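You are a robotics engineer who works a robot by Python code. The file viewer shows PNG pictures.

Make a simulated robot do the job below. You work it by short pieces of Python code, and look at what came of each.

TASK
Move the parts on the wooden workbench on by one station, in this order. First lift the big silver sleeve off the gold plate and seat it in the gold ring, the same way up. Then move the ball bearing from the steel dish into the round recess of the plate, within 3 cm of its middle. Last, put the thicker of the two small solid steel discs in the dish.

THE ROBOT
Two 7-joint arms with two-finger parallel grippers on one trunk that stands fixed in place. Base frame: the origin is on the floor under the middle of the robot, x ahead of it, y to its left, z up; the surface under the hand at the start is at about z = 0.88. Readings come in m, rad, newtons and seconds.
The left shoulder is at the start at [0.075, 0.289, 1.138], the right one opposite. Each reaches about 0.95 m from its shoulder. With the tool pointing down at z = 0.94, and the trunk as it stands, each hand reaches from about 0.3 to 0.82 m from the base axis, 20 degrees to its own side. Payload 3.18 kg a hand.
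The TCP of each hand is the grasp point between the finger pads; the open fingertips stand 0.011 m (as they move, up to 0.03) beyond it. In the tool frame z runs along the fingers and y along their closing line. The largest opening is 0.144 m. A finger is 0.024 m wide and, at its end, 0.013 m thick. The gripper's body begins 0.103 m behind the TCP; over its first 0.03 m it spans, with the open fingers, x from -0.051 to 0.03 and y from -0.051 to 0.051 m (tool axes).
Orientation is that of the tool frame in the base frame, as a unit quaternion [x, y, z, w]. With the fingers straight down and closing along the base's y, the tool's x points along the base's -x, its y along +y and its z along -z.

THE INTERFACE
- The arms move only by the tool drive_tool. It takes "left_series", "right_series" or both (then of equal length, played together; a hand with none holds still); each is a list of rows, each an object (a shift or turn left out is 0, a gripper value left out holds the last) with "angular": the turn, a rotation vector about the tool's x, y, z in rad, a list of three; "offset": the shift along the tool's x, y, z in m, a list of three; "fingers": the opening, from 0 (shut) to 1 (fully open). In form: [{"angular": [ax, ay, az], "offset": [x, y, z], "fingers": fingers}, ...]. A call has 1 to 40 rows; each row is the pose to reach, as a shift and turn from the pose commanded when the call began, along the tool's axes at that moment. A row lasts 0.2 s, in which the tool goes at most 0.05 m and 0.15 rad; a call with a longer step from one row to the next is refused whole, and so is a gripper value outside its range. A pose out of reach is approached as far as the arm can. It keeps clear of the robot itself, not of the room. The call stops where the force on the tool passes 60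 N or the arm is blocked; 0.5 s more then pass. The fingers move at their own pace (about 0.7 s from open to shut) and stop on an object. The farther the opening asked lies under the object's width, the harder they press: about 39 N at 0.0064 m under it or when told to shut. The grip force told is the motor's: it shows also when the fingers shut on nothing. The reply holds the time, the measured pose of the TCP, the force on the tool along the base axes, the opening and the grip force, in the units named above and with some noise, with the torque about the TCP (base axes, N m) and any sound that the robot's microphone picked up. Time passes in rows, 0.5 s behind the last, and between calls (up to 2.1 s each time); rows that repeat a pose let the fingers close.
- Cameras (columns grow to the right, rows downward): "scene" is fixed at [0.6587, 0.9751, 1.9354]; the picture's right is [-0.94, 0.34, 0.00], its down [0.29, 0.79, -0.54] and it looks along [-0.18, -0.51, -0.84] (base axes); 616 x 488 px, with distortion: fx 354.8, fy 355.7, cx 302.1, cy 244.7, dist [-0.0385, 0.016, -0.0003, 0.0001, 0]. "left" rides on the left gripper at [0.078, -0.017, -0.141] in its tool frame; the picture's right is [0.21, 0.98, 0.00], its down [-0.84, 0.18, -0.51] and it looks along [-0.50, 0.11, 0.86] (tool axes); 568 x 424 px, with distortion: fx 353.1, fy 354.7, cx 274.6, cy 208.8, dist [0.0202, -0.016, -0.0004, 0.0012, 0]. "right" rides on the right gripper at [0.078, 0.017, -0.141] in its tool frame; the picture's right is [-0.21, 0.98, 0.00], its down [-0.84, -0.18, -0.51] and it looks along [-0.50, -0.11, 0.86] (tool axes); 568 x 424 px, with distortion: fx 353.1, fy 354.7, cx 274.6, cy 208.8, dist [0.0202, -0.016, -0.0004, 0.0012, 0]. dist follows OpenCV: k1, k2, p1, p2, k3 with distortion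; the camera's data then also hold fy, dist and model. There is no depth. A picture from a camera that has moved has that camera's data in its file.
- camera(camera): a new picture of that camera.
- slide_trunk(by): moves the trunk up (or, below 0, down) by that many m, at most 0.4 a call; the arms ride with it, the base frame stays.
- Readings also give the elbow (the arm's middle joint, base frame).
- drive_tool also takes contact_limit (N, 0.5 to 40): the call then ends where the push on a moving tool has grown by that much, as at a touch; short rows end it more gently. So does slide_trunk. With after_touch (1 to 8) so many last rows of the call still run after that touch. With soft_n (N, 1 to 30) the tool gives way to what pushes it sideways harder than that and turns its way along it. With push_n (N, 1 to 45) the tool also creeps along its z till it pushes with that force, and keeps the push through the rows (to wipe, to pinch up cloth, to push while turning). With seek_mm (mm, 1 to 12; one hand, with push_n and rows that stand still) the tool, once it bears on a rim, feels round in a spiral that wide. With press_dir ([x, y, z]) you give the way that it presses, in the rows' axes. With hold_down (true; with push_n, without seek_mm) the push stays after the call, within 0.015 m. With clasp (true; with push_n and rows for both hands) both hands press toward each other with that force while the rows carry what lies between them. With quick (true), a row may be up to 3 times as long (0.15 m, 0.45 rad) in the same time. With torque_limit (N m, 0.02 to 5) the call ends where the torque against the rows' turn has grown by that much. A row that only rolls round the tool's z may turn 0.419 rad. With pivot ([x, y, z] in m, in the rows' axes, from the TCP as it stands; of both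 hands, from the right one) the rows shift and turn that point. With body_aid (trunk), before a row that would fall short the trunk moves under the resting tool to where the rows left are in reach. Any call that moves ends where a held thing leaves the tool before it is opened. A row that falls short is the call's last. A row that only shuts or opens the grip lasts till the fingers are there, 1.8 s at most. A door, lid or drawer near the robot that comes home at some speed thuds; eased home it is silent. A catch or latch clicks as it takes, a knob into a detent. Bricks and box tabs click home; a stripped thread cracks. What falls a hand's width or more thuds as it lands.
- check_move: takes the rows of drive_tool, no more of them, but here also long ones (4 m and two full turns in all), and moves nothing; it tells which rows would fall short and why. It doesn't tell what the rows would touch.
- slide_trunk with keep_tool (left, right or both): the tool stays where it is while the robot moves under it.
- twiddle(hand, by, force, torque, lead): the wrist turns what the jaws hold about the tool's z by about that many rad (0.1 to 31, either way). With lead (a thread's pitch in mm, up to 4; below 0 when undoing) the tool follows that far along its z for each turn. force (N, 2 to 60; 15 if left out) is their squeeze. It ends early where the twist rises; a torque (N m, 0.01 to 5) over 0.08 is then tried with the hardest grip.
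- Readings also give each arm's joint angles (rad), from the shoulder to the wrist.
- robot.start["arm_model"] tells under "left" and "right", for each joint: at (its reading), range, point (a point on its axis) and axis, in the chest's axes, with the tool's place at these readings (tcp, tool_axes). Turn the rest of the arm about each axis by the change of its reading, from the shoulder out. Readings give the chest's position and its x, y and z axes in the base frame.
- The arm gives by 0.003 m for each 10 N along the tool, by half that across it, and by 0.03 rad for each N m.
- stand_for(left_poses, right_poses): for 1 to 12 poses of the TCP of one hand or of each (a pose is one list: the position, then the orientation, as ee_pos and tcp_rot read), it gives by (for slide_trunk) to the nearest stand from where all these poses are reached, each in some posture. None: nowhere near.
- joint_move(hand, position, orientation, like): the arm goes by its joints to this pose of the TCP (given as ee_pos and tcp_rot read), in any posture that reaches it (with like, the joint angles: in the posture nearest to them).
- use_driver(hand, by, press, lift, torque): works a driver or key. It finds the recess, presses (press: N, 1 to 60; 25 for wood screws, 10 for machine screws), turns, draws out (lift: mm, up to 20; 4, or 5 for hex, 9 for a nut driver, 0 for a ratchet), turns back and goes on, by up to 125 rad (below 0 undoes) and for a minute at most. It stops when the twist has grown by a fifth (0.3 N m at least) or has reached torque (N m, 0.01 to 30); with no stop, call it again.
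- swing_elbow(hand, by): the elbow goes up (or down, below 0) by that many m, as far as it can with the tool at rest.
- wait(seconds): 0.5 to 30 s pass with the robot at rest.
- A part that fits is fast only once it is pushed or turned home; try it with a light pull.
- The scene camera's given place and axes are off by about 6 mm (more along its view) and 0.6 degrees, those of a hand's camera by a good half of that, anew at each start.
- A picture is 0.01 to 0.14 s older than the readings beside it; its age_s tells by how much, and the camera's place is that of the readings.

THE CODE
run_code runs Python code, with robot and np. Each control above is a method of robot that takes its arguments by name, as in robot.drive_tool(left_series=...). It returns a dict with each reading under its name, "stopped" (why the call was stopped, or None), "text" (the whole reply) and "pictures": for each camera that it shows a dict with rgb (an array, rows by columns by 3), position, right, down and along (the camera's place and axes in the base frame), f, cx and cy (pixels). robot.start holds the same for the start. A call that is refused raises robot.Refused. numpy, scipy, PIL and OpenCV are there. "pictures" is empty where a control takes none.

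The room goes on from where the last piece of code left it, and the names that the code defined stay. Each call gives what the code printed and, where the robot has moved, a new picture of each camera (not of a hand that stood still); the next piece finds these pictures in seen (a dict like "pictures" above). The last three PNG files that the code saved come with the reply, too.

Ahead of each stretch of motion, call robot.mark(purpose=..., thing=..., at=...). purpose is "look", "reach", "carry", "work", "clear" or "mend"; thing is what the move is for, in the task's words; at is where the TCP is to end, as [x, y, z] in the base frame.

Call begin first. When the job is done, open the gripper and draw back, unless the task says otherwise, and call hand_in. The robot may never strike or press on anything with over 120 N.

Request:
begin()

```text
The code runs in /workdir/runs/start0.
time: 0.0
left_ee_pos: [0.4428, 0.5224, 1.184]
left_tcp_rot: [-0.002, 1.0, -0.001, 0.001]
left_wrist_force: [-0.3, -0.2, -0.5]
left_torque: [0.0, -0.02, -0.01]
left_grip_width: 0.1436
left_grasp_force: 0.1
left_joint angles: [-0.089, 2.049, 0.634, 1.623, -1.986, 2.433, 2.555]
left_elbow: [0.1393, 0.6036, 1.3094]
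right_ee_pos: [0.4179, 0.0336, 1.1881]
right_tcp_rot: [-0.001, 1.0, 0.0, 0.0]
right_wrist_force: [0.6, -0.8, 0.0]
right_torque: [0.0, -0.02, 0.0]
right_grip_width: 0.1438
right_grasp_force: 0.1
right_joint angles: [2.407, 0.096, -1.562, 1.489, -1.576, 2.091, -2.412]
right_elbow: [0.3504, -0.2931, 1.3765]
trunk travel left (down, up): [-0.22, 0.149]
chest position: [0.0545, 0.0012, 1.1405]
chest axes: [[0.9925, 0.0, -0.122], [0.0, 1.0, 0.0], [0.122, 0.0, 0.9925]]
at 0 s; pictures: scene, right, left
```

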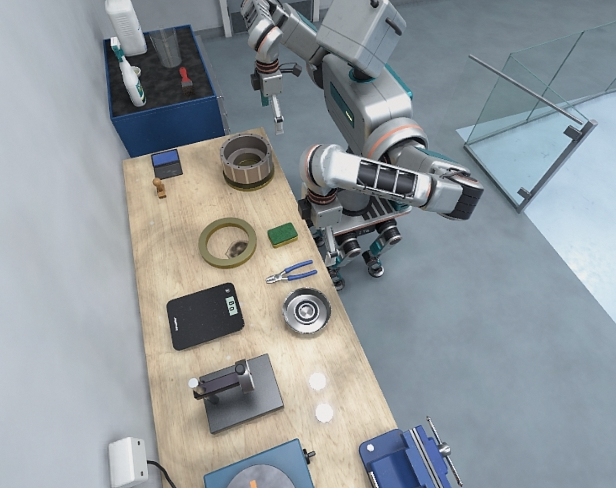

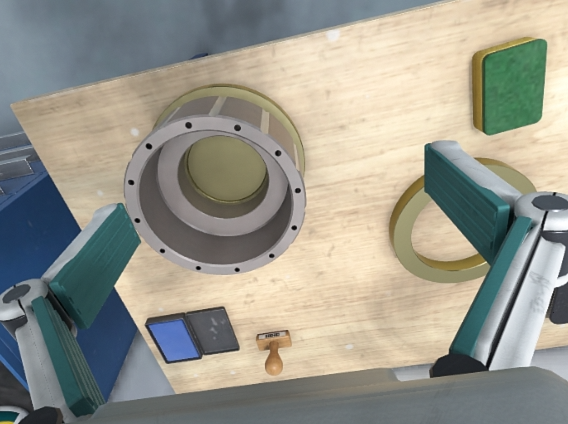

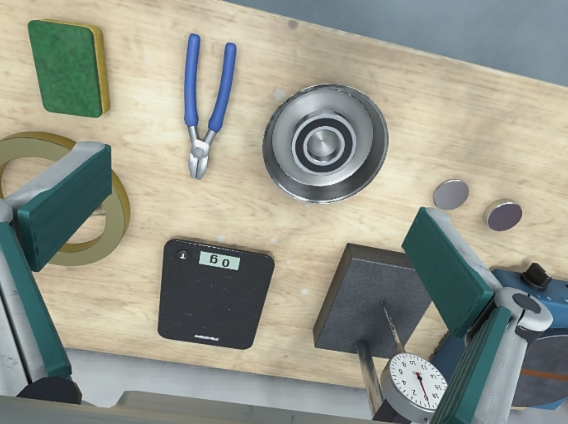

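```python
import cv2, numpy as np
from PIL import Image
S=robot.start
print(S.keys())
for k,p in S['pictures'].items():
    print(k,{a:(b if a!='rgb' else b.shape) for a,b in p.items()})
print(S['arm_model'])
def up(p,box,s,name):
    x0,y0,x1,y1=box
    im=cv2.resize(p['rgb'][y0:y1,x0:x1],None,fx=s,fy=s,interpolation=cv2.INTER_CUBIC)
    Image.fromarray(im).save(name)
P0=S['pictures']
up(P0['scene'],(180,120,350,290),6,'a.png')
up(P0['right'],(100,60,330,290),4,'b.png')
up(P0['left'],(240,60,550,260),4,'c.png')
```

```text
dict_keys(['stopped', 'text', 'time', 'left_ee_pos', 'left_tcp_rot', 'left_wrist_force', 'left_torque', 'left_grip_width', 'left_grasp_force', 'left_joint angles', 'left_elbow', 'right_ee_pos', 'right_tcp_rot', 'right_wrist_force', 'right_torque', 'right_grip_width', 'right_grasp_force', 'right_joint angles', 'right_elbow', 'trunk travel left (down, up)', 'chest position', 'chest axes', 'pictures', 'arm_model'])
scene {'position': array([0.6587, 0.9751, 1.9354]), 'right': array([-0.9408,  0.3391,  0.    ]), 'down': array([ 0.2856,  0.7924, -0.539 ]), 'along': array([-0.1828, -0.5071, -0.8423]), 'f': 354.8, 'cx': 302.1, 'cy': 244.7, 'fy': 355.7, 'dist': array([-0.0385,  0.016 , -0.0003,  0.0001,  0.    ]), 'model': 'radial', 'age_s': 0.034, 'rgb': (488, 616, 3)}
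right {'position': array([0.3414, 0.0498, 1.3297]), 'right': array([ 0.2084,  0.978 , -0.0022]), 'down': array([ 0.843 , -0.1784,  0.5075]), 'along': array([ 0.4959, -0.1076, -0.8617]), 'f': 353.1, 'cx': 274.6, 'cy': 208.8, 'fy': 354.7, 'dist': array([ 0.0202, -0.016 , -0.0004,  0.0012,  0.    ]), 'model': 'radial', 'age_s': 0.042, 'rgb': (424, 568, 3)}
left {'position': array([0.3645, 0.5057, 1.3256]), 'right': array([-0.2111,  0.9774, -0.0024]), 'down': array([0.8409, 0.1829, 0.5093]), 'along': array([ 0.4983,  0.1055, -0.8606]), 'f': 353.1, 'cx': 274.6, 'cy': 208.8, 'fy': 354.7, 'dist': array([ 0.0202, -0.016 , -0.0004,  0.0012,  0.    ]), 'model': 'radial', 'age_s': 0.043, 'rgb': (424, 568, 3)}
{'left': {'at': [-0.08988, 2.04937, 0.6339, 1.62333, -1.98706, 2.43247, 2.55481], 'range': [[-1.15192, 2.96706], [-0.40143, 2.56563], [-2.56563, 2.56563], [0.03491, 2.51327], [-2.86234, 2.86234], [-2.86234, 2.86234], [-3.00197, 3.00197]], 'point': [[0.02, 0.2156, 0.0], [0.02, 0.2886, 0.0], [0.0245, 0.3855, 0.0501], [0.0616, 0.6032, 0.1811], [0.1553, 0.5961, 0.242], [0.3487, 0.5232, 0.3395], [0.3554, 0.5231, 0.2849]], 'axis': [[0.0, -1.0, 0.0], [0.996, 0.0, -0.0898], [-0.0413, -0.8876, -0.4587], [0.5258, 0.371, -0.7654], [-0.8463, 0.3191, -0.4266], [-0.5393, 0.7204, 0.4361], [-0.123, 0.0014, 0.9924]], 'slides': [False, False, False, False, False, False, False], 'tcp': [0.3795, 0.5229, 0.0904], 'tool_axes': [[-0.9924, -0.003, -0.123], [-0.0028, 1.0, -0.0018], [0.123, -0.0014, -0.9924]]}, 'right': {'at': [2.40751, 0.09529, -1.56242, 1.48842, -1.57568, 2.09021, -2.41152], 'range': [[-1.15192, 2.96706], [-0.40143, 2.56563], [-2.56563, 2.56563], [0.03491, 2.51327], [-2.86234, 2.86234], [-2.86234, 2.86234], [-3.00197, 3.00197]], 'point': [[0.02, -0.2156, 0.0], [0.02, -0.2886, 0.0], [0.0928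, -0.299, 0.0807], [0.2646, -0.2921, 0.2714], [0.2973, -0.1918, 0.309], [0.3229, 0.0331, 0.3402], [0.3296, 0.0331, 0.2856]], 'axis': [[0.0, -1.0, 0.0], [0.7425, 0.0, -0.6699], [0.6668, -0.0951, 0.7391], [-0.743, -0.0083, 0.6693], [0.1123, 0.9842, 0.1368], [-0.5121, 0.6454, -0.5668], [0.1219, 0.0001, -0.9925]], 'slides': [False, False, False, False, False, False, False], 'tcp': [0.3535, 0.0331, 0.0911], 'tool_axes': [[-0.9925, 0.0002, -0.1219], [0.0002, 1.0, 0.0001], [0.1219, 0.0001, -0.9925]]}}
at 0 s; pictures: a.png, b.png, c.png
```

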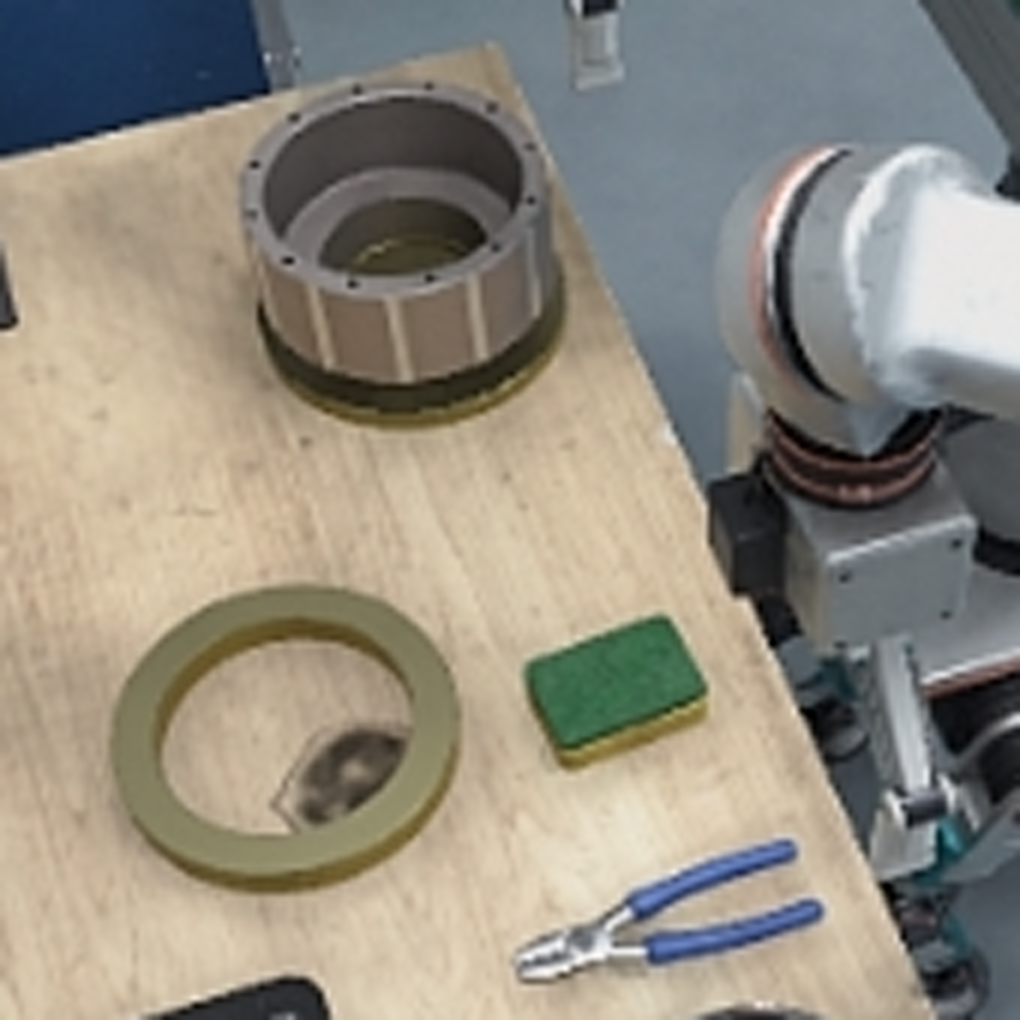

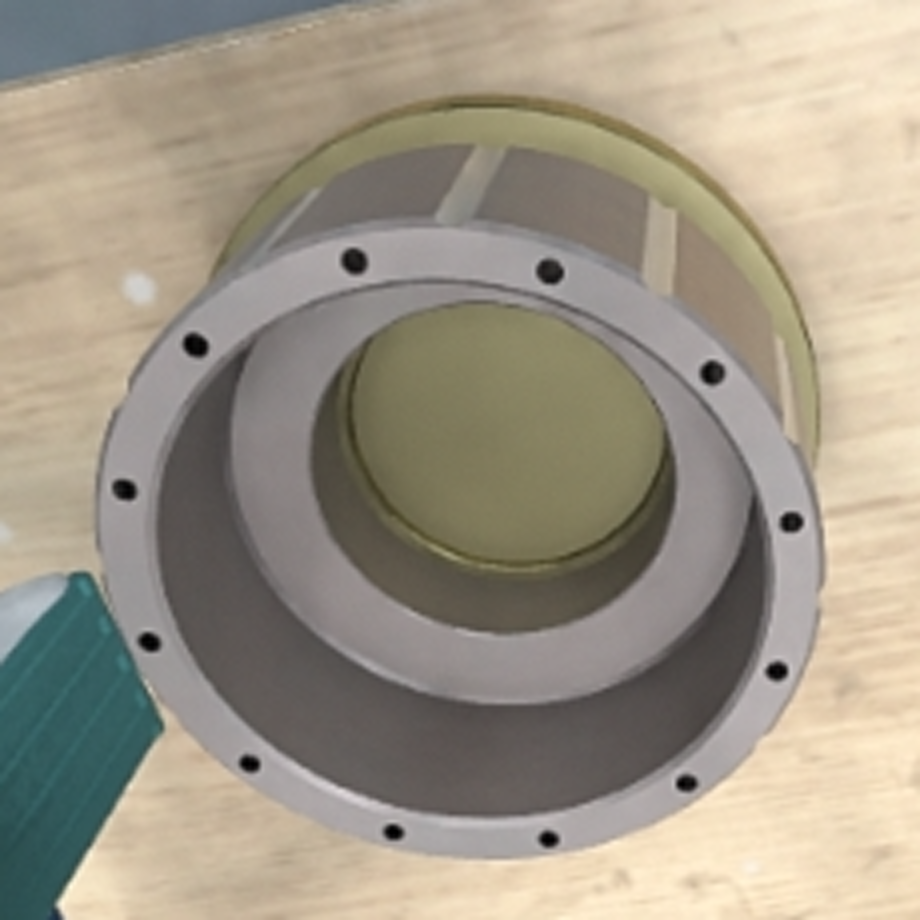

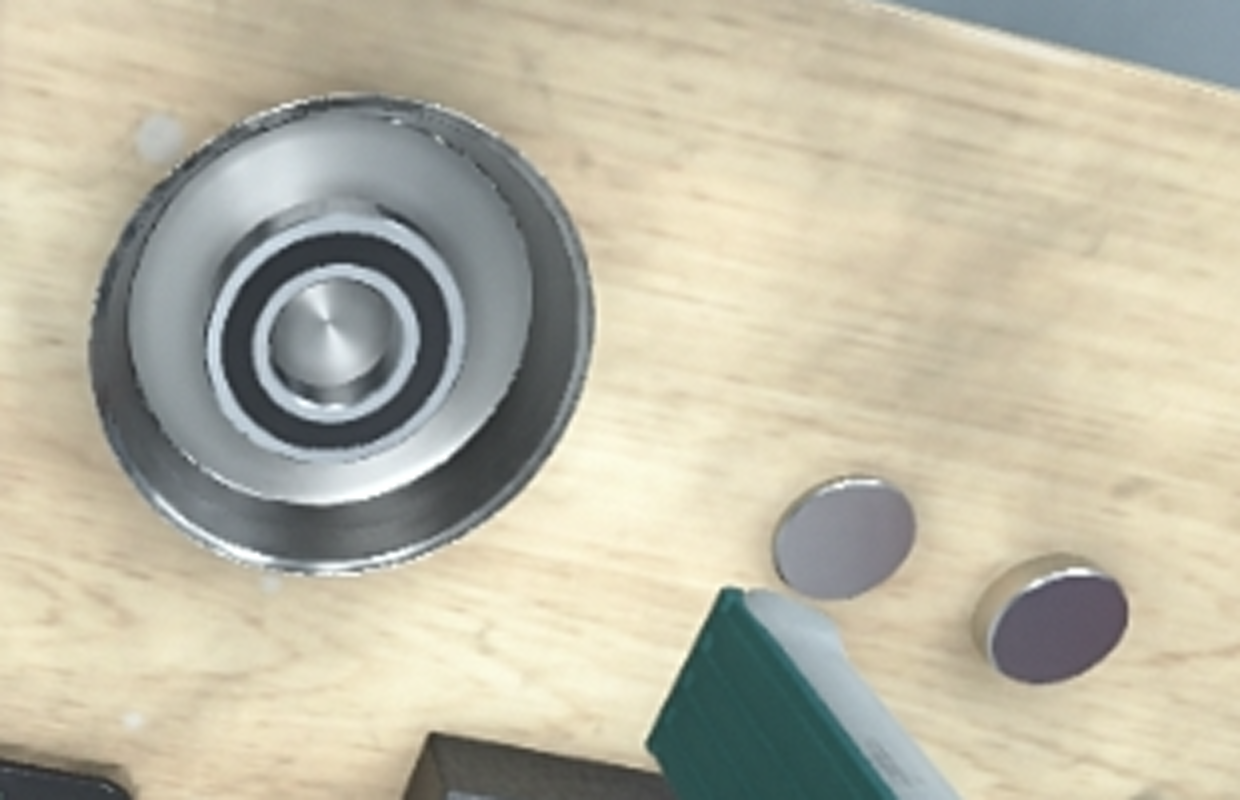

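```python
from scipy.spatial.transform import Rotation as Rot
from scipy.optimize import least_squares
from scipy import ndimage as ndi
def Kof(p): return np.array([[p['f'],0,p['cx']],[0,p['fy'],p['cy']],[0,0,1.]])
def Rof(p):
    M=np.array([p['right'],p['down'],p['along']]); u,s,vt=np.linalg.svd(M); return u@vt
def ray(p,uv):
    uv=np.array(uv,float).reshape(-1,1,2)
    n=cv2.undistortPoints(uv,Kof(p),np.array(p['dist'])).reshape(-1,2)
    d=np.c_[n,np.ones(len(n))]@Rof(p)
    return d/np.linalg.norm(d,axis=1)[:,None]
def onz(p,uv,z):
    d=ray(p,uv); t=(z-p['position'][2])/d[:,2]; return p['position']+d*t[:,None]
def proj(p,X):
    X=np.array(X,float).reshape(-1,3); c=(X-p['position'])@Rof(p).T
    return cv2.projectPoints(c,np.zeros(3),np.zeros(3),Kof(p),np.array(p['dist']))[0].reshape(-1,2)
def tri(obs):
    A=np.zeros((3,3));b=np.zeros(3)
    for p,uv in obs:
        d=ray(p,uv)[0];M=np.eye(3)-np.outer(d,d);A+=M;b+=M@p['position']
    X=np.linalg.solve(A,b)
    return X,[np.round(proj(p,X)[0]-uv,1) for p,uv in obs]
def avg(cam,n=6):
    ps=[robot.camera(camera=cam)['pictures'][cam] for i in range(n)]
    p=dict(ps[-1]); p['rgb']=np.clip(np.mean([q['rgb'].astype(float) for q in ps],0)+.5,0,255).astype(np.uint8)
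    for k in ['position','right','down','along']: p[k]=np.mean([q[k] for q in ps],0)
    return p
A0={c:avg(c) for c in ['scene','left','right']}
def up(p,box,s,name,curves=(),pts=(),grid=True):
    x0,y0,x1,y1=box
    im=cv2.resize(p['rgb'][y0:y1,x0:x1],None,fx=s,fy=s,interpolation=cv2.INTER_CUBIC).copy()
    f=lambda uv:(np.array(uv,float)-[x0,y0]+.5)*s-.5
    cols=[(255,0,0),(0,255,0),(0,80,255),(255,0,255),(0,255,255),(255,255,0)]
    for i,c in enumerate(curves):
        for q in f(proj(p,c)): cv2.circle(im,(int(round(q[0])),int(round(q[1]))),1,cols[i%6],-1)
    for q in pts:
        q=f(q);cv2.circle(im,(int(round(q[0])),int(round(q[1]))),2,(255,0,0),-1)
    if grid:
        st=10 if s>=5 else 20
        if s<3: st=50
        for u in range((x0//st+1)*st,x1,st):
            X=int(f((u,0))[0]);cv2.line(im,(X,0),(X,8),(255,0,0),1);cv2.putText(im,str(u),(X-12,20),0,0.38,(255,0,0),1)
        for v in range((y0//st+1)*st,y1,st):
            Y=int(f((0,v))[1]);cv2.line(im,(0,Y),(8,Y),(255,0,0),1);cv2.putText(im,str(v),(10,Y+4),0,0.38,(255,0,0),1)
    Image.fromarray(im).save(name)
def circ(x,y,z,r,n=90):
    a=np.linspace(0,2*np.pi,n,endpoint=False);return np.c_[x+r*np.cos(a),y+r*np.sin(a),np.full(n,z)]
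up(A0['scene'],(205,120,295,205),11,'a.png')
up(A0['right'],(370,20,568,300),4,'b.png')
up(A0['left'],(0,0,250,280),4,'c.png')
```

```text
at 0 s; pictures: a.png, b.png, c.png
```

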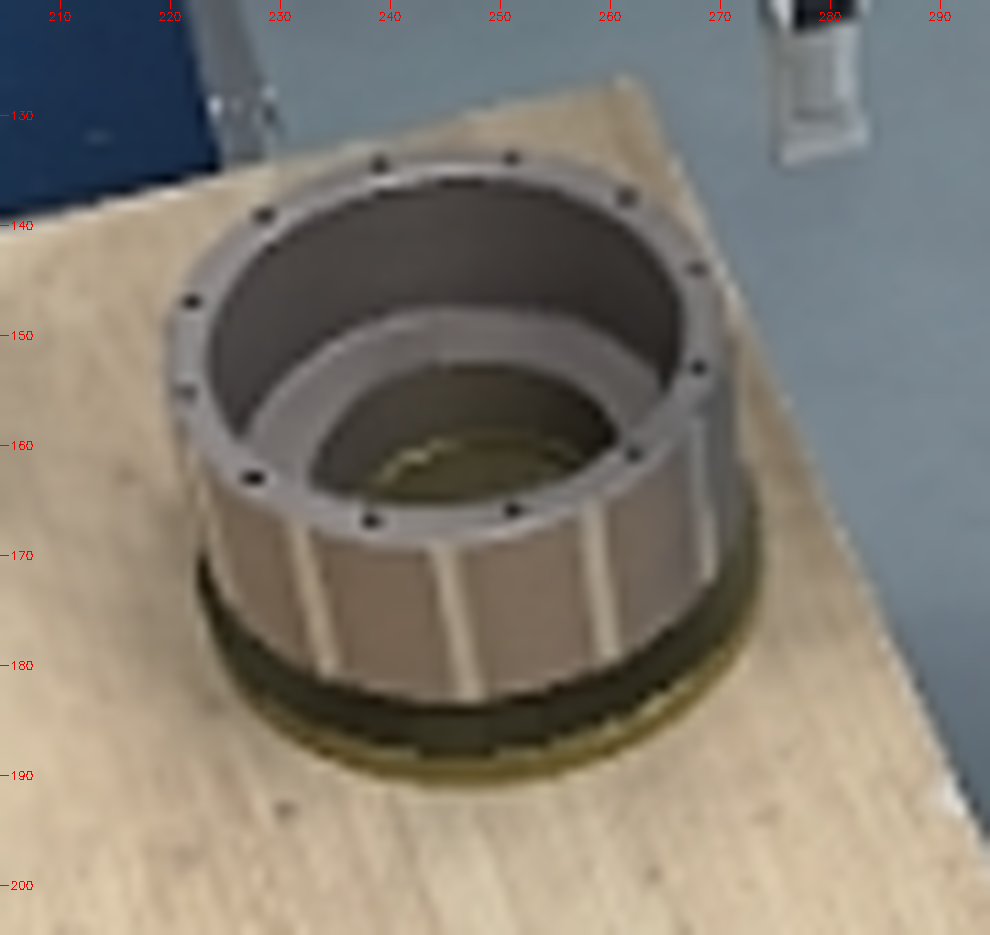

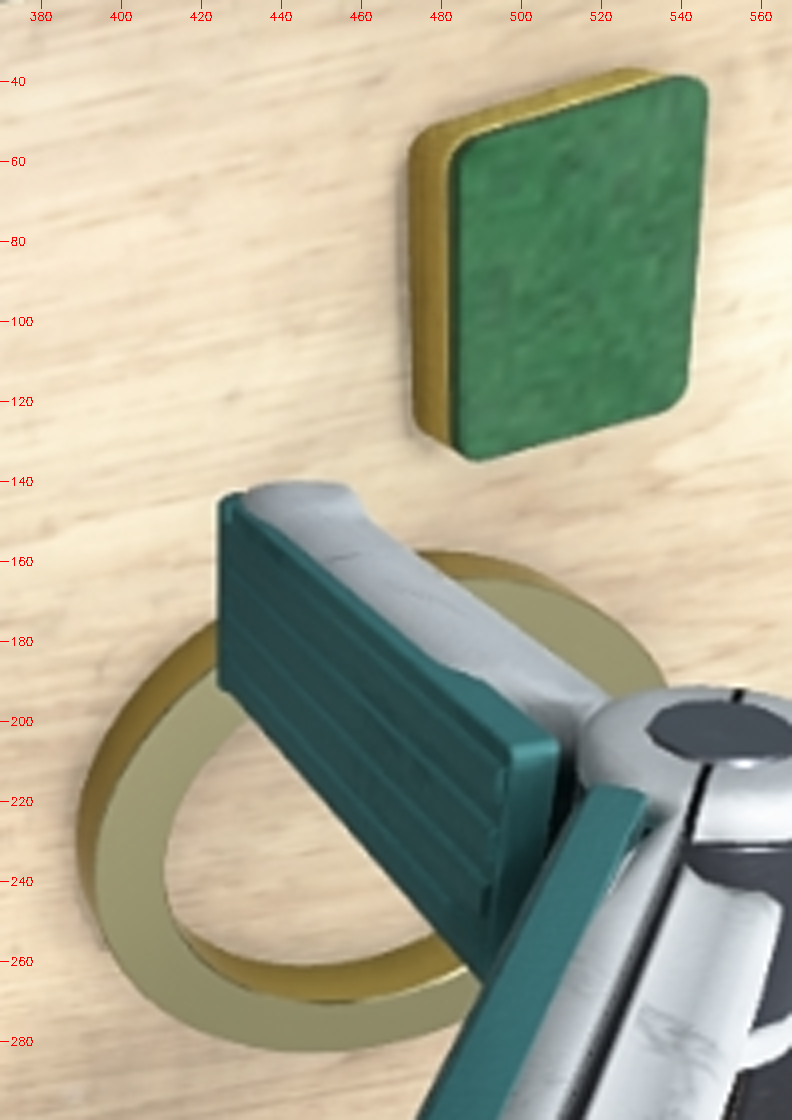

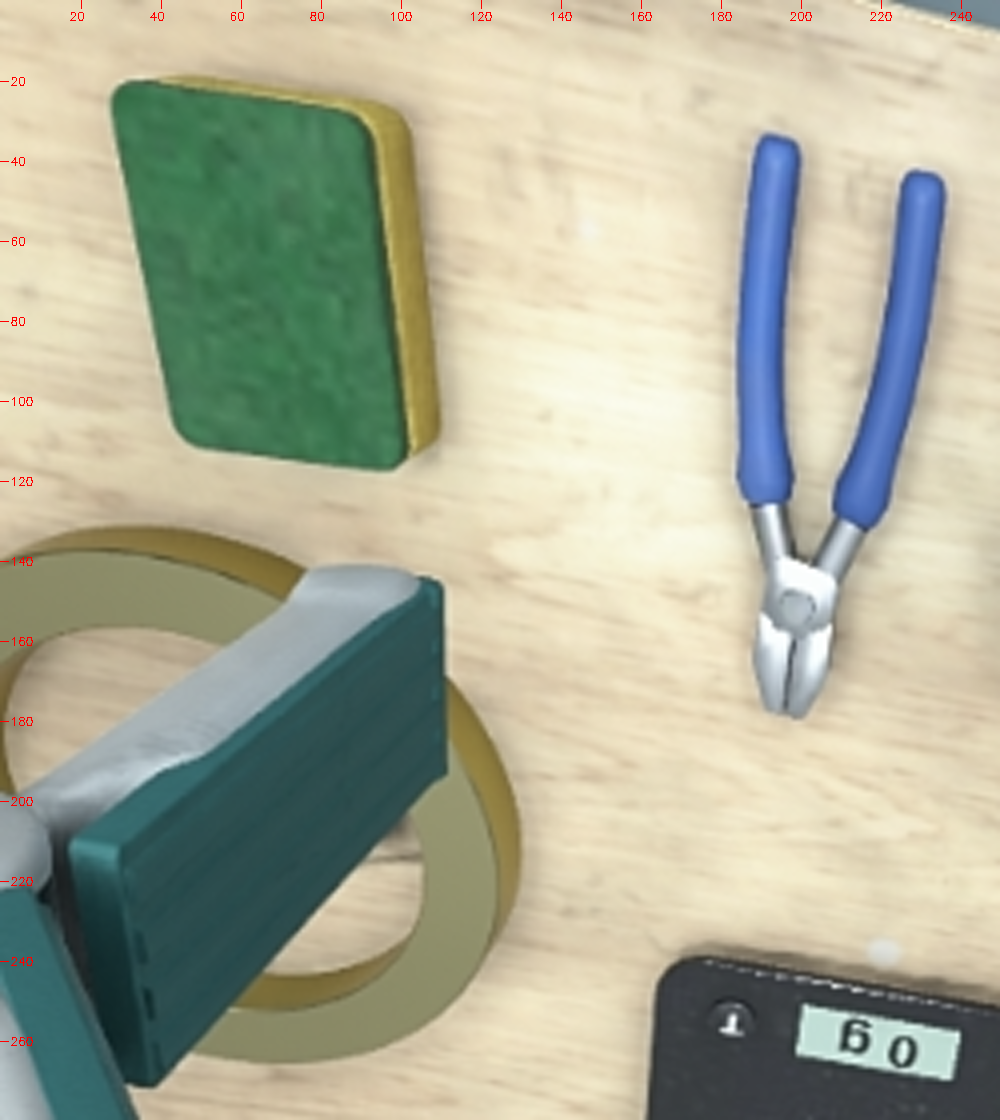

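```python
def frompic(pts,box,s): return (np.array(pts,float)+.5)/s-.5+np.array(box[:2])
def darkc(p,uv,r=4):
    g=p['rgb'].astype(float).mean(2); u,v=int(round(uv[0])),int(round(uv[1]))
    w=g[v-r:v+r+1,u-r:u+r+1]; yy,xx=np.mgrid[v-r:v+r+1,u-r:u+r+1]
    m=((xx-uv[0])**2+(yy-uv[1])**2)<=(r+.3)**2
    th=(np.percentile(w[m],85)*.65+w[m].min()*.35); ww=np.clip(th-w,0,None)*m
    return np.array([(ww*xx).sum(),(ww*yy).sum()])/ww.sum()
hr=frompic([(354,261),(550,271),(712,372),(791,521),(777,671),(686,783),(548,838),(393,831),(249,763),(149,641),(124,489),(196,345)],(100,60),4)
hr=np.array([darkc(A0['right'],q) for q in hr])
hs=frompic([(380,163),(512,158),(627,196),(697,269),(698,368),(633,454),(514,510),(372,521),(253,477),(186,392),(192,301),(265,215)],(205,120),11)
for z in (0.96,0.98,1.0):
    for p,h in ((A0['right'],hr),(A0['scene'],hs)):
        X=onz(p,h,z);c=X.mean(0);print(z,c.round(4),np.linalg.norm(X-c,axis=1).round(4),np.degrees(np.arctan2(*(X-c)[:,[1,0]].T)).round(0))
# edge helper
def edgepts(p,X,w=2.5,sign=0,ch=None,minG=4):
    uv=proj(p,X); t=np.roll(uv,-1,0)-np.roll(uv,1,0); n=np.c_[t[:,1],-t[:,0]]; n/=np.linalg.norm(n,axis=1)[:,None]
    c=uv.mean(0); n*=np.sign(((uv-c)*n).sum(1))[:,None]
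    img=p['rgb'].astype(float); s=np.arange(-w,w+.01,.1); out=[];G=[]
    for q,m in zip(uv,n):
        pp=q+s[:,None]*m
        v=np.stack([ndi.map_coordinates(img[...,k],[pp[:,1]+.5*m[1],pp[:,0]+.5*m[0]],order=1,mode='nearest')-ndi.map_coordinates(img[...,k],[pp[:,1]-.5*m[1],pp[:,0]-.5*m[0]],order=1,mode='nearest') for k in range(3)],1)
        g=np.linalg.norm(v,axis=1) if sign==0 else sign*(v.mean(1) if ch is None else v@np.array(ch))
        g=ndi.gaussian_filter1d(g,4,mode='nearest'); i=g.argmax()
        out.append(pp[i]);G.append(g[i] if 0<i<len(s)-1 else 0)
    return np.array(out),np.array(G)
def fitc(X):
    A=np.c_[2*X[:,:2],np.ones(len(X))];s=np.linalg.lstsq(A,(X[:,:2]**2).sum(1),rcond=None)[0]
    f=lambda v:np.linalg.norm(X[:,:2]-v[:2],axis=1)-v[2]
    r=least_squares(f,[s[0],s[1],np.sqrt(s[2]+s[0]**2+s[1]**2)],loss='cauchy',f_scale=.0005)
    return np.r_[r.x,np.median(abs(f(r.x)))].round(4)
ro=frompic([(215,660),(140,745),(100,830),(100,920),(170,1010),(310,1051),(440,1028),(500,579),(590,605),(660,678)],(370,20),4)
ri=frompic([(240,715),(180,800),(163,870),(185,935),(250,987),(340,1002),(440,980)],(370,20),4)
lo=frompic([(10,557),(120,549),(220,570),(270,597),(455,740),(490,820),(495,910),(440,1010),(310,1062),(210,1047)],(0,0),4)
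li=frompic([(20,645),(120,626),(220,642),(412,815),(425,880),(400,960),(300,1010),(240,1005)],(0,0),4)
so=frompic([(300,585),(200,612),(130,680),(112,750),(150,835),(260,873),(380,830),(450,745),(455,680),(400,610)],(180,120),6)
si=frompic([(295,619),(205,650),(157,740),(190,810),(265,835),(360,805),(413,715),(380,645)],(180,120),6)
for z in (0.89,0.90,0.91):
    print(z)
    for n,p,h in (('ro','right',ro),('lo','left',lo),('so','scene',so),('ri','right',ri),('li','left',li),('si','scene',si)):
        print(n,fitc(onz(A0[p],h,z)))
```

```text
0.96 [ 0.5349 -0.0656  0.96  ] [0.1009 0.101  0.1008 0.1008 0.1008 0.1009 0.1011 0.1011 0.1011 0.1009
 0.1005 0.1008] [ 180.  150.  120.   90.   60.   30.   -0.  -30.  -60.  -90. -120. -150.]
0.96 [ 0.5089 -0.1071  0.96  ] [0.0959 0.0944 0.0943 0.0949 0.0942 0.0947 0.0945 0.0954 0.0944 0.0943
 0.0945 0.0949] [ -90. -120. -150. -180.  149.  119.   90.   60.   30.   -1.  -30.  -61.]
0.98 [ 0.5245 -0.0594  0.98  ] [0.0954 0.0955 0.0954 0.0953 0.0953 0.0954 0.0957 0.0956 0.0956 0.0954
 0.0951 0.0953] [ 180.  150.  120.   90.   60.   30.   -0.  -30.  -60.  -90. -120. -150.]
0.98 [ 0.5119 -0.0849  0.98  ] [0.0939 0.0925 0.0924 0.0929 0.0922 0.0927 0.0925 0.0934 0.0925 0.0924
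 0.0925 0.093 ] [ -90. -120. -150. -180.  149.  119.   90.   60.   30.   -1.  -30.  -61.]
1.0 [ 0.514  -0.0531  1.    ] [0.09   0.09   0.0899 0.0899 0.0899 0.09   0.0902 0.0901 0.0902 0.09
 0.0896 0.0899] [ 180.  150.  120.   90.   60.   30.   -0.  -30.  -60.  -90. -120. -150.]
1.0 [ 0.515  -0.0627  1.    ] [0.092  0.0906 0.0905 0.091  0.0903 0.0908 0.0906 0.0915 0.0906 0.0904
 0.0906 0.091 ] [ -90. -120. -150. -180.  149.  119.   90.   60.   30.   -1.  -30.  -61.]
0.89
ro [6.869e-01 2.635e-01 1.039e-01 2.000e-04]
lo [6.816e-01 2.457e-01 1.031e-01 6.000e-04]
so [6.741e-01 2.376e-01 1.016e-01 4.000e-04]
ri [6.845e-01 2.660e-01 8.100e-02 3.000e-04]
li [6.844e-01 2.427e-01 7.990e-02 2.000e-04]
si [6.751e-01 2.379e-01 7.580e-02 3.000e-04]
0.9
ro [6.791e-01 2.586e-01 1.015e-01 2.000e-04]
lo [6.743e-01 2.517e-01 1.007e-01 6.000e-04]
so [6.740e-01 2.446e-01 1.006e-01 4.000e-04]
ri [6.767e-01 2.610e-01 7.910e-02 3.000e-04]
li [6.770e-01 2.488e-01 7.800e-02 2.000e-04]
si [6.749e-01 2.449e-01 7.510e-02 3.000e-04]
0.91
ro [6.712e-01 2.537e-01 9.910e-02 2.000e-04]
lo [6.670e-01 2.577e-01 9.840e-02 6.000e-04]
so [6.738e-01 2.517e-01 9.970e-02 4.000e-04]
ri [6.689e-01 2.561e-01 7.720e-02 3.000e-04]
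li [6.697e-01 2.548e-01 7.620e-02 2.000e-04]
si [6.747e-01 2.520e-01 7.430e-02 3.000e-04]
at 0 s; pictures: none, as the robot has not moved
```

```python
np.set_printoptions(suppress=True,precision=4,linewidth=150)
pr,pl,ps=A0['right'],A0['left'],A0['scene']
ZT=1.004
cr=onz(pr,hr,ZT).mean(0); cs=onz(ps,hs,ZT).mean(0); print(cr,cs)
def coax(p,uv,c):
    f=lambda v:np.linalg.norm(onz(p,uv,v[0])[:,:2]-c[:2],axis=1)-v[1]
    r=least_squares(f,[.95,.07]);return r.x,abs(r.fun).max().round(4)
B=lambda q:frompic(q,(100,60),4)
for n,q in dict(topout=[(440,222),(250,268),(135,385),(102,540),(165,710),(330,835),(490,858),(700,803),(810,660),(818,540),(740,360),(600,252)],
 topin=[(430,281),(260,330),(170,450),(160,560),(260,735),(480,816),(680,755),(765,590),(720,430),(590,320)],
 ledgeout=[(245,350),(231,450),(280,585),(400,680),(520,704),(650,665),(735,570)],
 ledgein=[(470,301),(350,350),(310,460),(370,580),(510,633),(630,585),(677,490),(640,385)],
 botin=[(345,380),(345,450),(400,535),(510,574),(610,550),(665,490)],
 rec=[(360,370),(353,430),(400,520),(510,563),(600,540),(660,465)],
 bodybot=[(320,188),(400,153),(490,143),(600,170),(680,210),(770,320)],
 platetop=[(240,235),(330,148),(480,106),(620,137),(730,215),(800,330)],
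 platebot=[(215,270),(300,155),(480,94),(640,130),(760,235),(818,400)]).items():
    print(n,coax(pr,B(q),cr))
B=lambda q:frompic(q,(205,120),11)
for n,q in dict(topout=[(450,148),(270,195),(170,320),(190,445),(300,520),(440,542),(600,497),(715,390),(720,270),(620,178)],
 topin=[(450,179),(300,220),(208,350),(260,460),(420,505),(590,460),(682,330),(620,220)],
 ledgeout=[(243,430),(330,342),(470,305),(600,335),(665,385)],
 ledgein=[(310,470),(370,390),(470,361),(570,385),(618,435)],
 bodybot=[(215,590),(280,660),(380,700),(470,705),(580,680),(680,620),(720,570)],
 platetop=[(200,590),(250,680),(350,742),(460,757),(600,725),(700,655),(755,560)],
 platebot=[(230,680),(330,760),(460,787),(600,755),(700,685),(760,580)]).items():
    print('s',n,coax(ps,B(q),cs))
up(ps,(190,205,270,280),12,'a.png')
up(ps,(270,275,350,430),7,'b.png')
up(pl,(250,70,400,215),7,'c.png')
```

```text
[ 0.5119 -0.0519  1.004 ] [ 0.5156 -0.0582  1.004 ]
topout (array([1.0039, 0.0959]), np.float64(0.0019))
topin (array([1.0013, 0.081 ]), np.float64(0.0008))
ledgeout (array([0.9442, 0.0792]), np.float64(0.0015))
ledgein (array([0.9395, 0.0555]), np.float64(0.001))
botin (array([0.9036, 0.0547]), np.float64(0.0009))
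rec (array([0.9024, 0.0508]), np.float64(0.0008))
bodybot (array([0.919 , 0.0944]), np.float64(0.0007))
platetop (array([0.9   , 0.1003]), np.float64(0.0005))
platebot (array([0.8933, 0.1026]), np.float64(0.0007))
s topout (array([1.0025, 0.0973]), np.float64(0.0017))
s topin (array([1.0021, 0.0811]), np.float64(0.0011))
s ledgeout (array([0.9443, 0.0798]), np.float64(0.0032))
s ledgein (array([0.9393, 0.0557]), np.float64(0.0014))
s bodybot (array([0.9242, 0.0978]), np.float64(0.0011))
s platetop (array([0.9029, 0.1016]), np.float64(0.0023))
s platebot (array([0.8876, 0.1014]), np.float64(0.003))
at 0 s; pictures: a.png, b.png, c.png
```

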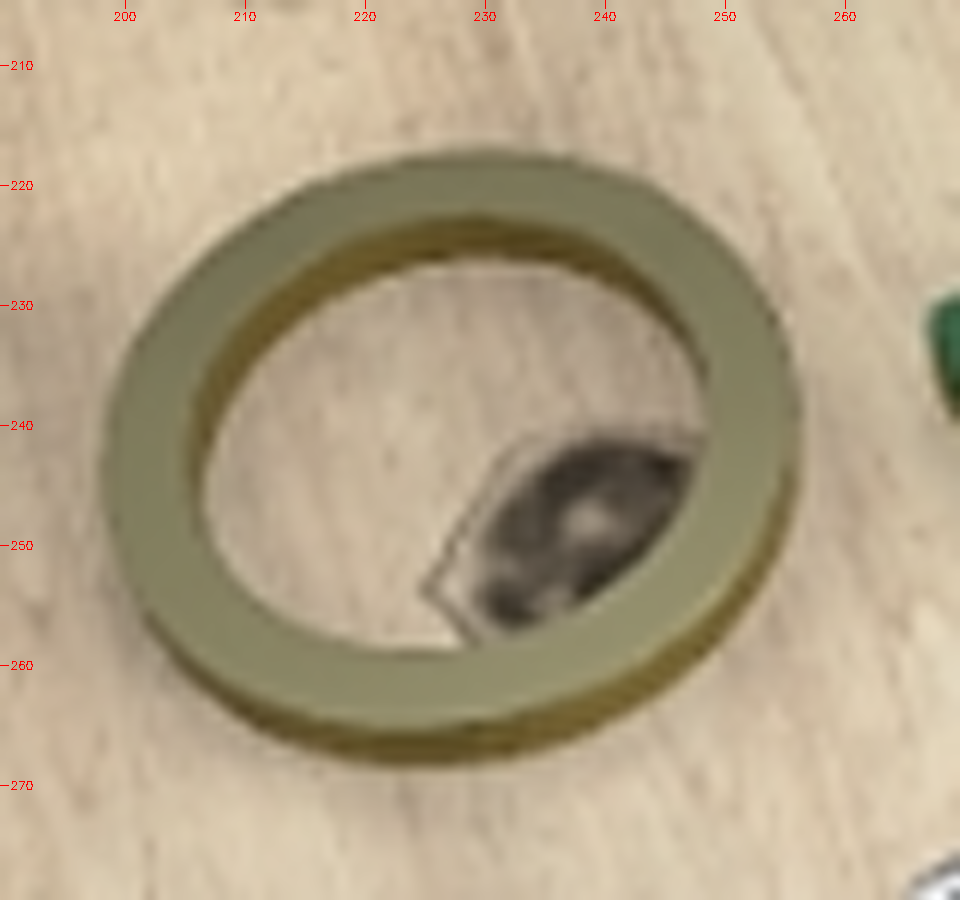

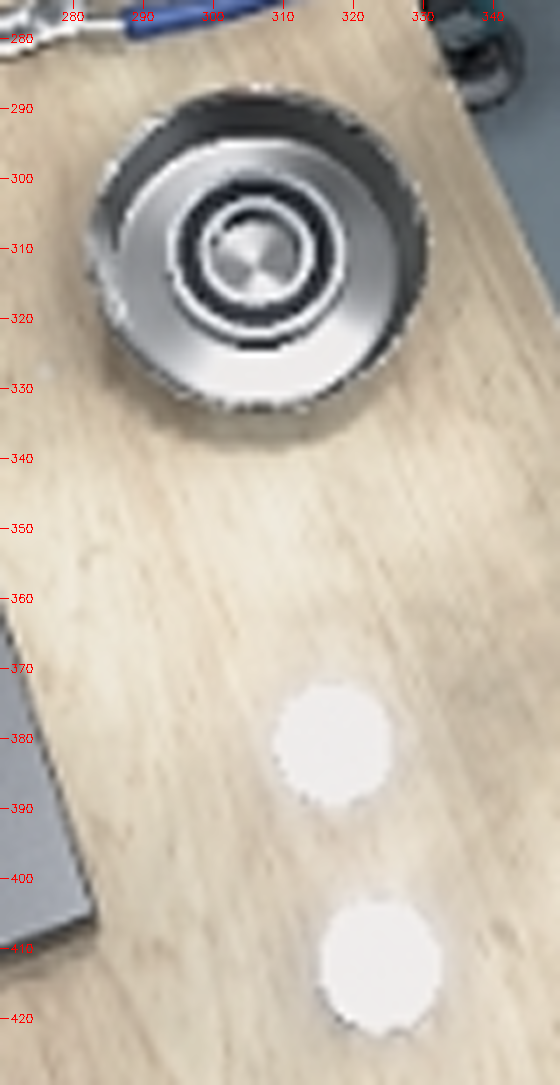

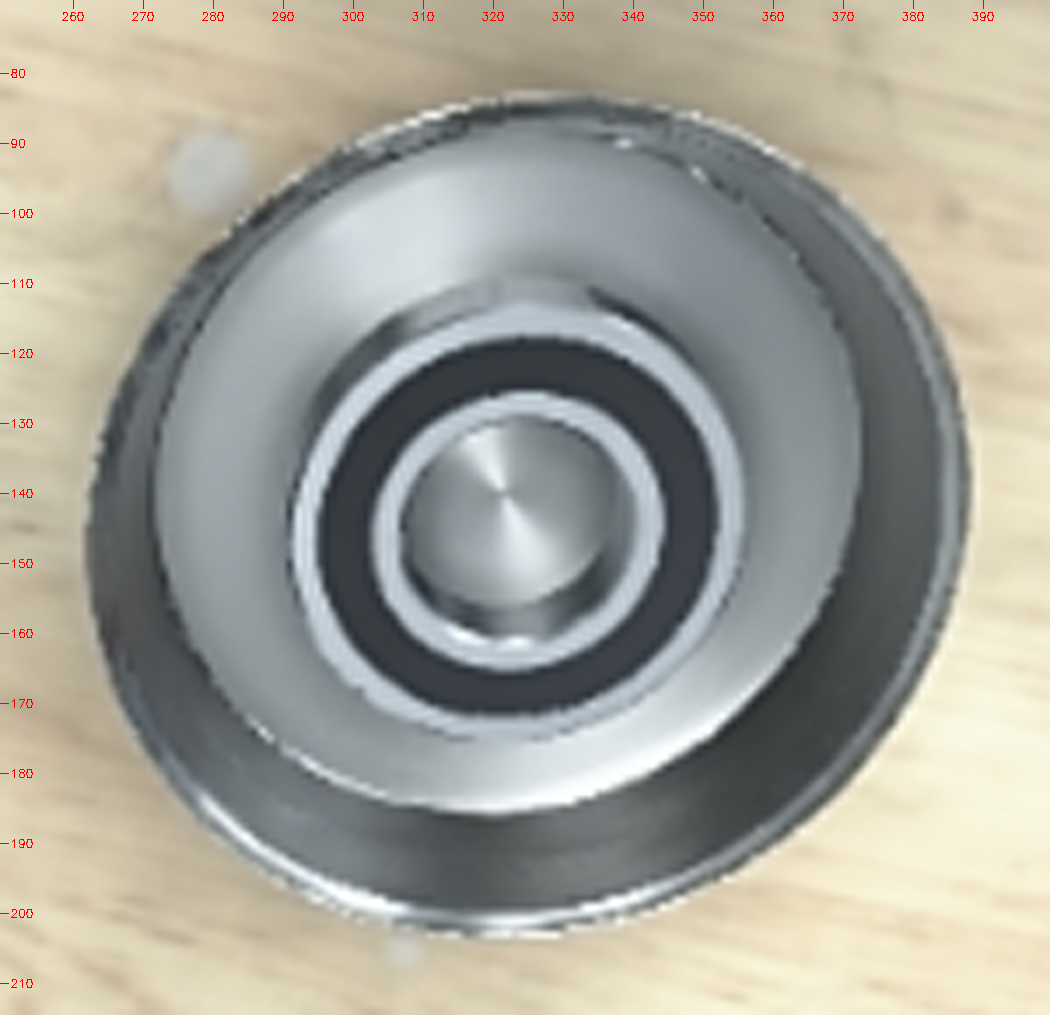

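```python
CORR={c:np.zeros(6) for c in ('scene','left','right')}
def fix(p,cam,c=None):
    c=CORR[cam] if c is None else c
    R=Rof(p); q=dict(p); q['position']=p['position']+c[:3]@R
    R2=Rot.from_rotvec(c[3:]).as_matrix().T@R
    q['right'],q['down'],q['along']=R2; return q
OBS=[]  # (cam, pic, circle name, uv)
def snap(p,uv,z,w=1.5,gap=40,n=120,minG=4):
    X=onz(p,uv,z); c=fitc(X); C=circ(c[0],c[1],z,c[2],n)
    e,G=edgepts(p,C,w)
    a=np.sort(np.degrees(np.arctan2(X[:,1]-c[1],X[:,0]-c[0]))%360); aa=np.linspace(0,360,n,endpoint=False)
    ok=np.zeros(n,bool)
    for a0,a1 in zip(a,np.r_[a[1:],a[0]+360]):
        if a1-a0<gap: ok|=((aa-a0)%360<=a1-a0)
    return e[ok&(G>minG)]
def add(cam,p,name,uv,z,**k):
    e=snap(p,uv,z,**k); OBS.append((cam,p,name,e)); print(cam,name,len(e),fitc(onz(fix(p,cam),e,z)))
add('right',pr,'ring_o',ro,.905,gap=50);add('left',pl,'ring_o',lo,.905,gap=45);add('scene',ps,'ring_o',so,.905,gap=70)
add('right',pr,'ring_i',ri,.905,gap=50);add('left',pl,'ring_i',li,.905,gap=50);add('scene',ps,'ring_i',si,.905,gap=70)
add('right',pr,'ring_ib',frompic([(190,930),(250,960),(310,966),(380,956),(435,935)],(370,20),4),.885,gap=50)
add('right',pr,'ring_ob',frompic([(210,620),(140,690),(92,765),(77,840),(420,550),(490,553),(550,572)],(370,20),4),.885,gap=35)
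add('left',pl,'ring_ob',frompic([(40,541),(140,525),(230,537),(300,567),(455,680),(500,755),(521,850)],(0,0),4),.885,gap=35)
add('scene',ps,'ring_ib',frompic([(208,470),(260,350),(370,275),(480,257),(600,280),(680,345)],(190,205),12),.885,gap=50)
add('scene',ps,'ring_ob',frompic([(190,680),(290,748),(410,770),(560,740),(700,655),(780,540)],(190,205),12),.885,gap=50)
B=lambda q:frompic(q,(100,60),4)
add('right',pr,'sl_i',B([(430,281),(260,330),(170,450),(160,560),(260,735),(480,816),(680,755),(765,590),(720,430),(590,320)]),1.003,gap=70)
add('right',pr,'sl_bore',B([(470,301),(350,350),(310,460),(370,580),(510,633),(630,585),(677,490),(640,385)]),.94,gap=70)
B=lambda q:frompic(q,(205,120),11)
add('scene',ps,'sl_i',B([(450,179),(300,220),(208,350),(260,460),(420,505),(590,460),(682,330),(620,220)]),1.003,gap=70)
B=lambda q:frompic(q,(250,70),7)
add('left',pl,'b_so',B([(530,336),(390,390),(318,530),(370,665),(500,716),(650,660),(716,520),(670,395)]),.90,gap=70)
add('left',pl,'b_si',B([(525,393),(420,435),(372,540),(410,632),(510,670),(620,625),(665,520),(630,430)]),.90,gap=70)
add('left',pl,'b_o',B([(530,303),(370,370),(293,530),(350,685),(500,741),(670,675),(745,510),(690,365)]),.90,gap=70)
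add('left',pl,'d_rim',B([(560,92),(330,155),(150,340),(86,550),(170,780),(500,938),(800,820),(965,560),(930,320),(780,155)]),.915,gap=70)
add('left',pl,'d_fl',B([(250,260),(157,470),(230,700),(480,814),(720,735),(860,470)]),.885,gap=70)
B=lambda q:frompic(q,(270,275),7)
add('scene',ps,'b_so',B([(257,178),(200,200),(178,255),(200,305),(257,327),(315,305),(335,250),(312,200)]),.90,gap=70,w=1.)
add('scene',ps,'b_si',B([(257,196),(216,213),(200,253),(217,292),(257,308),(298,292),(315,252),(298,212)]),.90,gap=70,w=1.)
add('scene',ps,'d_rim',B([(260,86),(140,130),(87,250),(140,365),(260,410),(385,360),(430,245),(380,130)]),.915,gap=70)
PAR=dict(ring_x=.674,ring_y=.254,ring_z=.905,ring_ro=.1,ring_ri=.075,tab=.885,sl_x=.513,sl_y=-.053,sl_z=1.004,sl_zi=1.003,sl_ri=.08,sl_rh=.089,sl_ph=0.,sl_zl=.94,sl_rb=.055,
 b_x=.5,b_y=.6,b_z=.9,b_so=.035,b_si=.025,b_o=.04,d_x=.5,d_y=.6,d_z=.915,d_r=.075,d_zf=.885,d_rf=.065)
CIRC=dict(ring_o=('ring_x','ring_y','ring_z','ring_ro'),ring_i=('ring_x','ring_y','ring_z','ring_ri'),ring_ob=('ring_x','ring_y','tab','ring_ro'),ring_ib=('ring_x','ring_y','tab','ring_ri'),
 sl_i=('sl_x','sl_y','sl_zi','sl_ri'),sl_bore=('sl_x','sl_y','sl_zl','sl_rb'),b_so=('b_x','b_y','b_z','b_so'),b_si=('b_x','b_y','b_z','b_si'),b_o=('b_x','b_y','b_z','b_o'),d_rim=('d_x','d_y','d_z','d_r'),d_fl=('d_x','d_y','d_zf','d_rf'))
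HOLES=[('right',pr,hr),('scene',ps,hs)]
def bundle(verbose=True):
    keys=list(PAR); cams=list(CORR)
    def res(v,det=False):
        P=dict(zip(keys,v)); C={c:v[len(keys)+6*i:len(keys)+6*i+6] for i,c in enumerate(cams)}
        out=[]
        for cam,p,name,e in OBS:
            q=fix(p,cam,C[cam]); x,y,z,r=[P[k] for k in CIRC[name]]
            X=onz(q,e,z); d=(np.hypot(X[:,0]-x,X[:,1]-y)-r)*354/np.linalg.norm(X-q['position'],axis=1)
            if det: print(cam,name,len(e),'mean %.2f sd %.2f'%(np.median(d),d.std()))
            out.append(d/.35*min(1,np.sqrt(25/len(e))))
        for cam,p,h in HOLES:
            q=fix(p,cam,C[cam]); a=P['sl_ph']+np.arange(12)*np.pi/6
            uv=proj(q,np.c_[P['sl_x']+P['sl_rh']*np.cos(a),P['sl_y']+P['sl_rh']*np.sin(a),np.full(12,P['sl_z'])])
            d=np.array([uv[np.linalg.norm(uv-k,axis=1).argmin()]-k for k in h]).ravel()
            if det: print(cam,'holes',d.std().round(2))
            out.append(d/.3)
        for c in cams:
            s=(.005,.009) if c=='scene' else (.003,.005)
            out.append(np.r_[C[c][:3]/s[0],C[c][3:]/s[1]])
        return np.concatenate(out)
    v0=np.r_[[PAR[k] for k in keys],np.concatenate([CORR[c] for c in cams])]
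    r=least_squares(res,v0,loss='soft_l1',f_scale=1.5,x_scale=.002)
    sd=np.sqrt(np.diag(np.linalg.pinv(r.jac.T@r.jac)))
    for i,k in enumerate(keys): PAR[k]=r.x[i]
    for i,c in enumerate(cams): CORR[c]=r.x[len(keys)+6*i:len(keys)+6*i+6]
    if verbose: res(r.x,True)
    print(', '.join('%s %.4f(%.1f)'%(k,PAR[k],sd[i]*1000) for i,k in enumerate(keys)));print(CORR)
bundle()
```

```text
right ring_o 65 [0.6761 0.2563 0.1006 0.0003]
left ring_o 26 [0.675  0.251  0.1021 0.0003]
scene ring_o 108 [0.6752 0.2477 0.1007 0.0005]
right ring_i 34 [0.6761 0.2547 0.074  0.0004]
left ring_i 41 [0.6743 0.2514 0.0766 0.0003]
scene ring_i 109 [0.6749 0.2476 0.075  0.0005]
right ring_ib 26 [0.6732 0.2552 0.0753 0.0001]
right ring_ob 27 [0.6737 0.2547 0.1003 0.0001]
left ring_ob 35 [0.6713 0.254  0.101  0.0001]
scene ring_ib 50 [0.6755 0.2485 0.0743 0.0003]
scene ring_ob 40 [0.6752 0.25   0.0999 0.0002]
right sl_i 73 [ 0.5115 -0.0517  0.0805  0.0001]
right sl_bore 120 [ 0.5116 -0.0516  0.0558  0.0002]
scene sl_i 118 [ 0.5158 -0.0567  0.0817  0.0005]
left b_so 120 [0.5079 0.5988 0.0361 0.0001]
left b_si 120 [0.5079 0.5988 0.0261 0.0001]
left b_o 117 [0.5078 0.5988 0.0407 0.0004]
left d_rim 117 [0.5062 0.5979 0.0764 0.0003]
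left d_fl 76 [0.5068 0.5978 0.0647 0.0002]
scene b_so 120 [0.5042 0.5828 0.0346 0.0003]
scene b_si 119 [0.504  0.583  0.0258 0.0003]
scene d_rim 75 [0.5033 0.5845 0.0735 0.0006]
right ring_o 65 mean -0.08 sd 0.38
left ring_o 26 mean -0.17 sd 0.76
scene ring_o 108 mean 0.02 sd 0.28
right ring_i 34 mean -0.01 sd 0.53
left ring_i 41 mean 0.13 sd 0.32
scene ring_i 109 mean -0.12 sd 0.37
right ring_ib 26 mean 0.01 sd 0.15
right ring_ob 27 mean 0.07 sd 0.14
left ring_ob 35 mean 0.05 sd 0.25
scene ring_ib 50 mean -0.02 sd 0.14
scene ring_ob 40 mean -0.10 sd 0.11
right sl_i 73 mean 0.01 sd 0.20
right sl_bore 120 mean 0.01 sd 0.18
scene sl_i 118 mean 0.03 sd 0.29
left b_so 120 mean 0.01 sd 0.15
left b_si 120 mean -0.05 sd 0.13
left b_o 117 mean -0.06 sd 0.45
left d_rim 117 mean 0.25 sd 0.58
left d_fl 76 mean -0.04 sd 0.32
scene b_so 120 mean -0.07 sd 0.16
scene b_si 119 mean 0.16 sd 0.16
scene d_rim 75 mean -0.14 sd 0.44
right holes 0.08
scene holes 0.16
ring_x 0.6683(2.8), ring_y 0.2571(2.4), ring_z 0.9099(3.8), ring_ro 0.0998(0.5), ring_ri 0.0746(0.4), tab 0.8869(3.9), sl_x 0.5095(2.7), sl_y -0.0503(3.1), sl_z 1.0036(3.6), sl_zi 1.0014(3.6), sl_ri 0.0812(0.5), sl_rh 0.0892(0.5), sl_ph -0.0003(3.8), sl_zl 0.9380(3.9), sl_rb 0.0561(0.3), b_x 0.5008(2.5), b_y 0.5939(2.4), b_z 0.9179(4.1), b_so 0.0342(0.2), b_si 0.0249(0.2), b_o 0.0387(0.3), d_x 0.5002(2.5), d_y 0.5938(2.4), d_z 0.9286(4.1), d_r 0.0728(0.5), d_zf 0.9009(4.2), d_rf 0.0620(0.4)
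{'scene': array([-0.0023, -0.0029, -0.0006, -0.0042,  0.008 , -0.0027]), 'left': array([ 0.0002,  0.0001,  0.0036,  0.004 , -0.0004, -0.0017]), 'right': array([ 0.0001, -0.0009, -0.0029,  0.0045,  0.0033, -0.002 ])}
at 0 s; pictures: none, as the robot has not moved
```

```python
R_DOWN=Rot.from_quat([0,1,0,0])
def ori(yaw=0,lean=0,roll=0):
    # yaw about base z; lean>0: fingers point forward (about closing line)
    return Rot.from_euler('z',yaw,degrees=True)*Rot.from_euler('y',-lean,degrees=True)*Rot.from_euler('x',roll,degrees=True)*R_DOWN
def pose(p,R): return [float(x) for x in list(p)+list(R.as_quat())]
for n,a,b in (('thin',(451.3,194.5),(317,380.5)),('thick',(504.5,216),(323.8,412))):
    print(n,tri([(fix(pl,'left'),a),(fix(ps,'scene'),b)]))
SL=np.array([.510,-.051]);RG=np.array([.670,.256])
for yaw in (0,-20,-40):
    u=np.array([-np.sin(np.radians(yaw)),np.cos(np.radians(yaw))])*.0885
    for nm,c in (('sl',SL),('rg',RG)):
        r=robot.stand_for(left_poses=[pose([*(c+u),z],ori(yaw)) for z in (.965,1.05)],right_poses=[pose([*(c-u),z],ori(yaw)) for z in (.965,1.05)])
        print(yaw,nm,r['text'])
print(robot.stand_for(left_poses=[pose([.55,.88,z],ori(30)) for z in (.91,1.0)])['text'])
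```

```text
thin (array([0.5404, 0.7915, 0.8897]), [array([-0.1,  0. ]), array([0., 0.])])
thick (array([0.5534, 0.875 , 0.8963]), [array([-0.1,  0. ]), array([0., 0.])])
0 sl by: 0.1
0 rg by: None
-20 sl by: 0.0
-20 rg by: None
-40 sl by: 0.0
-40 rg by: None
by: None
at 0 s; pictures: scene
```

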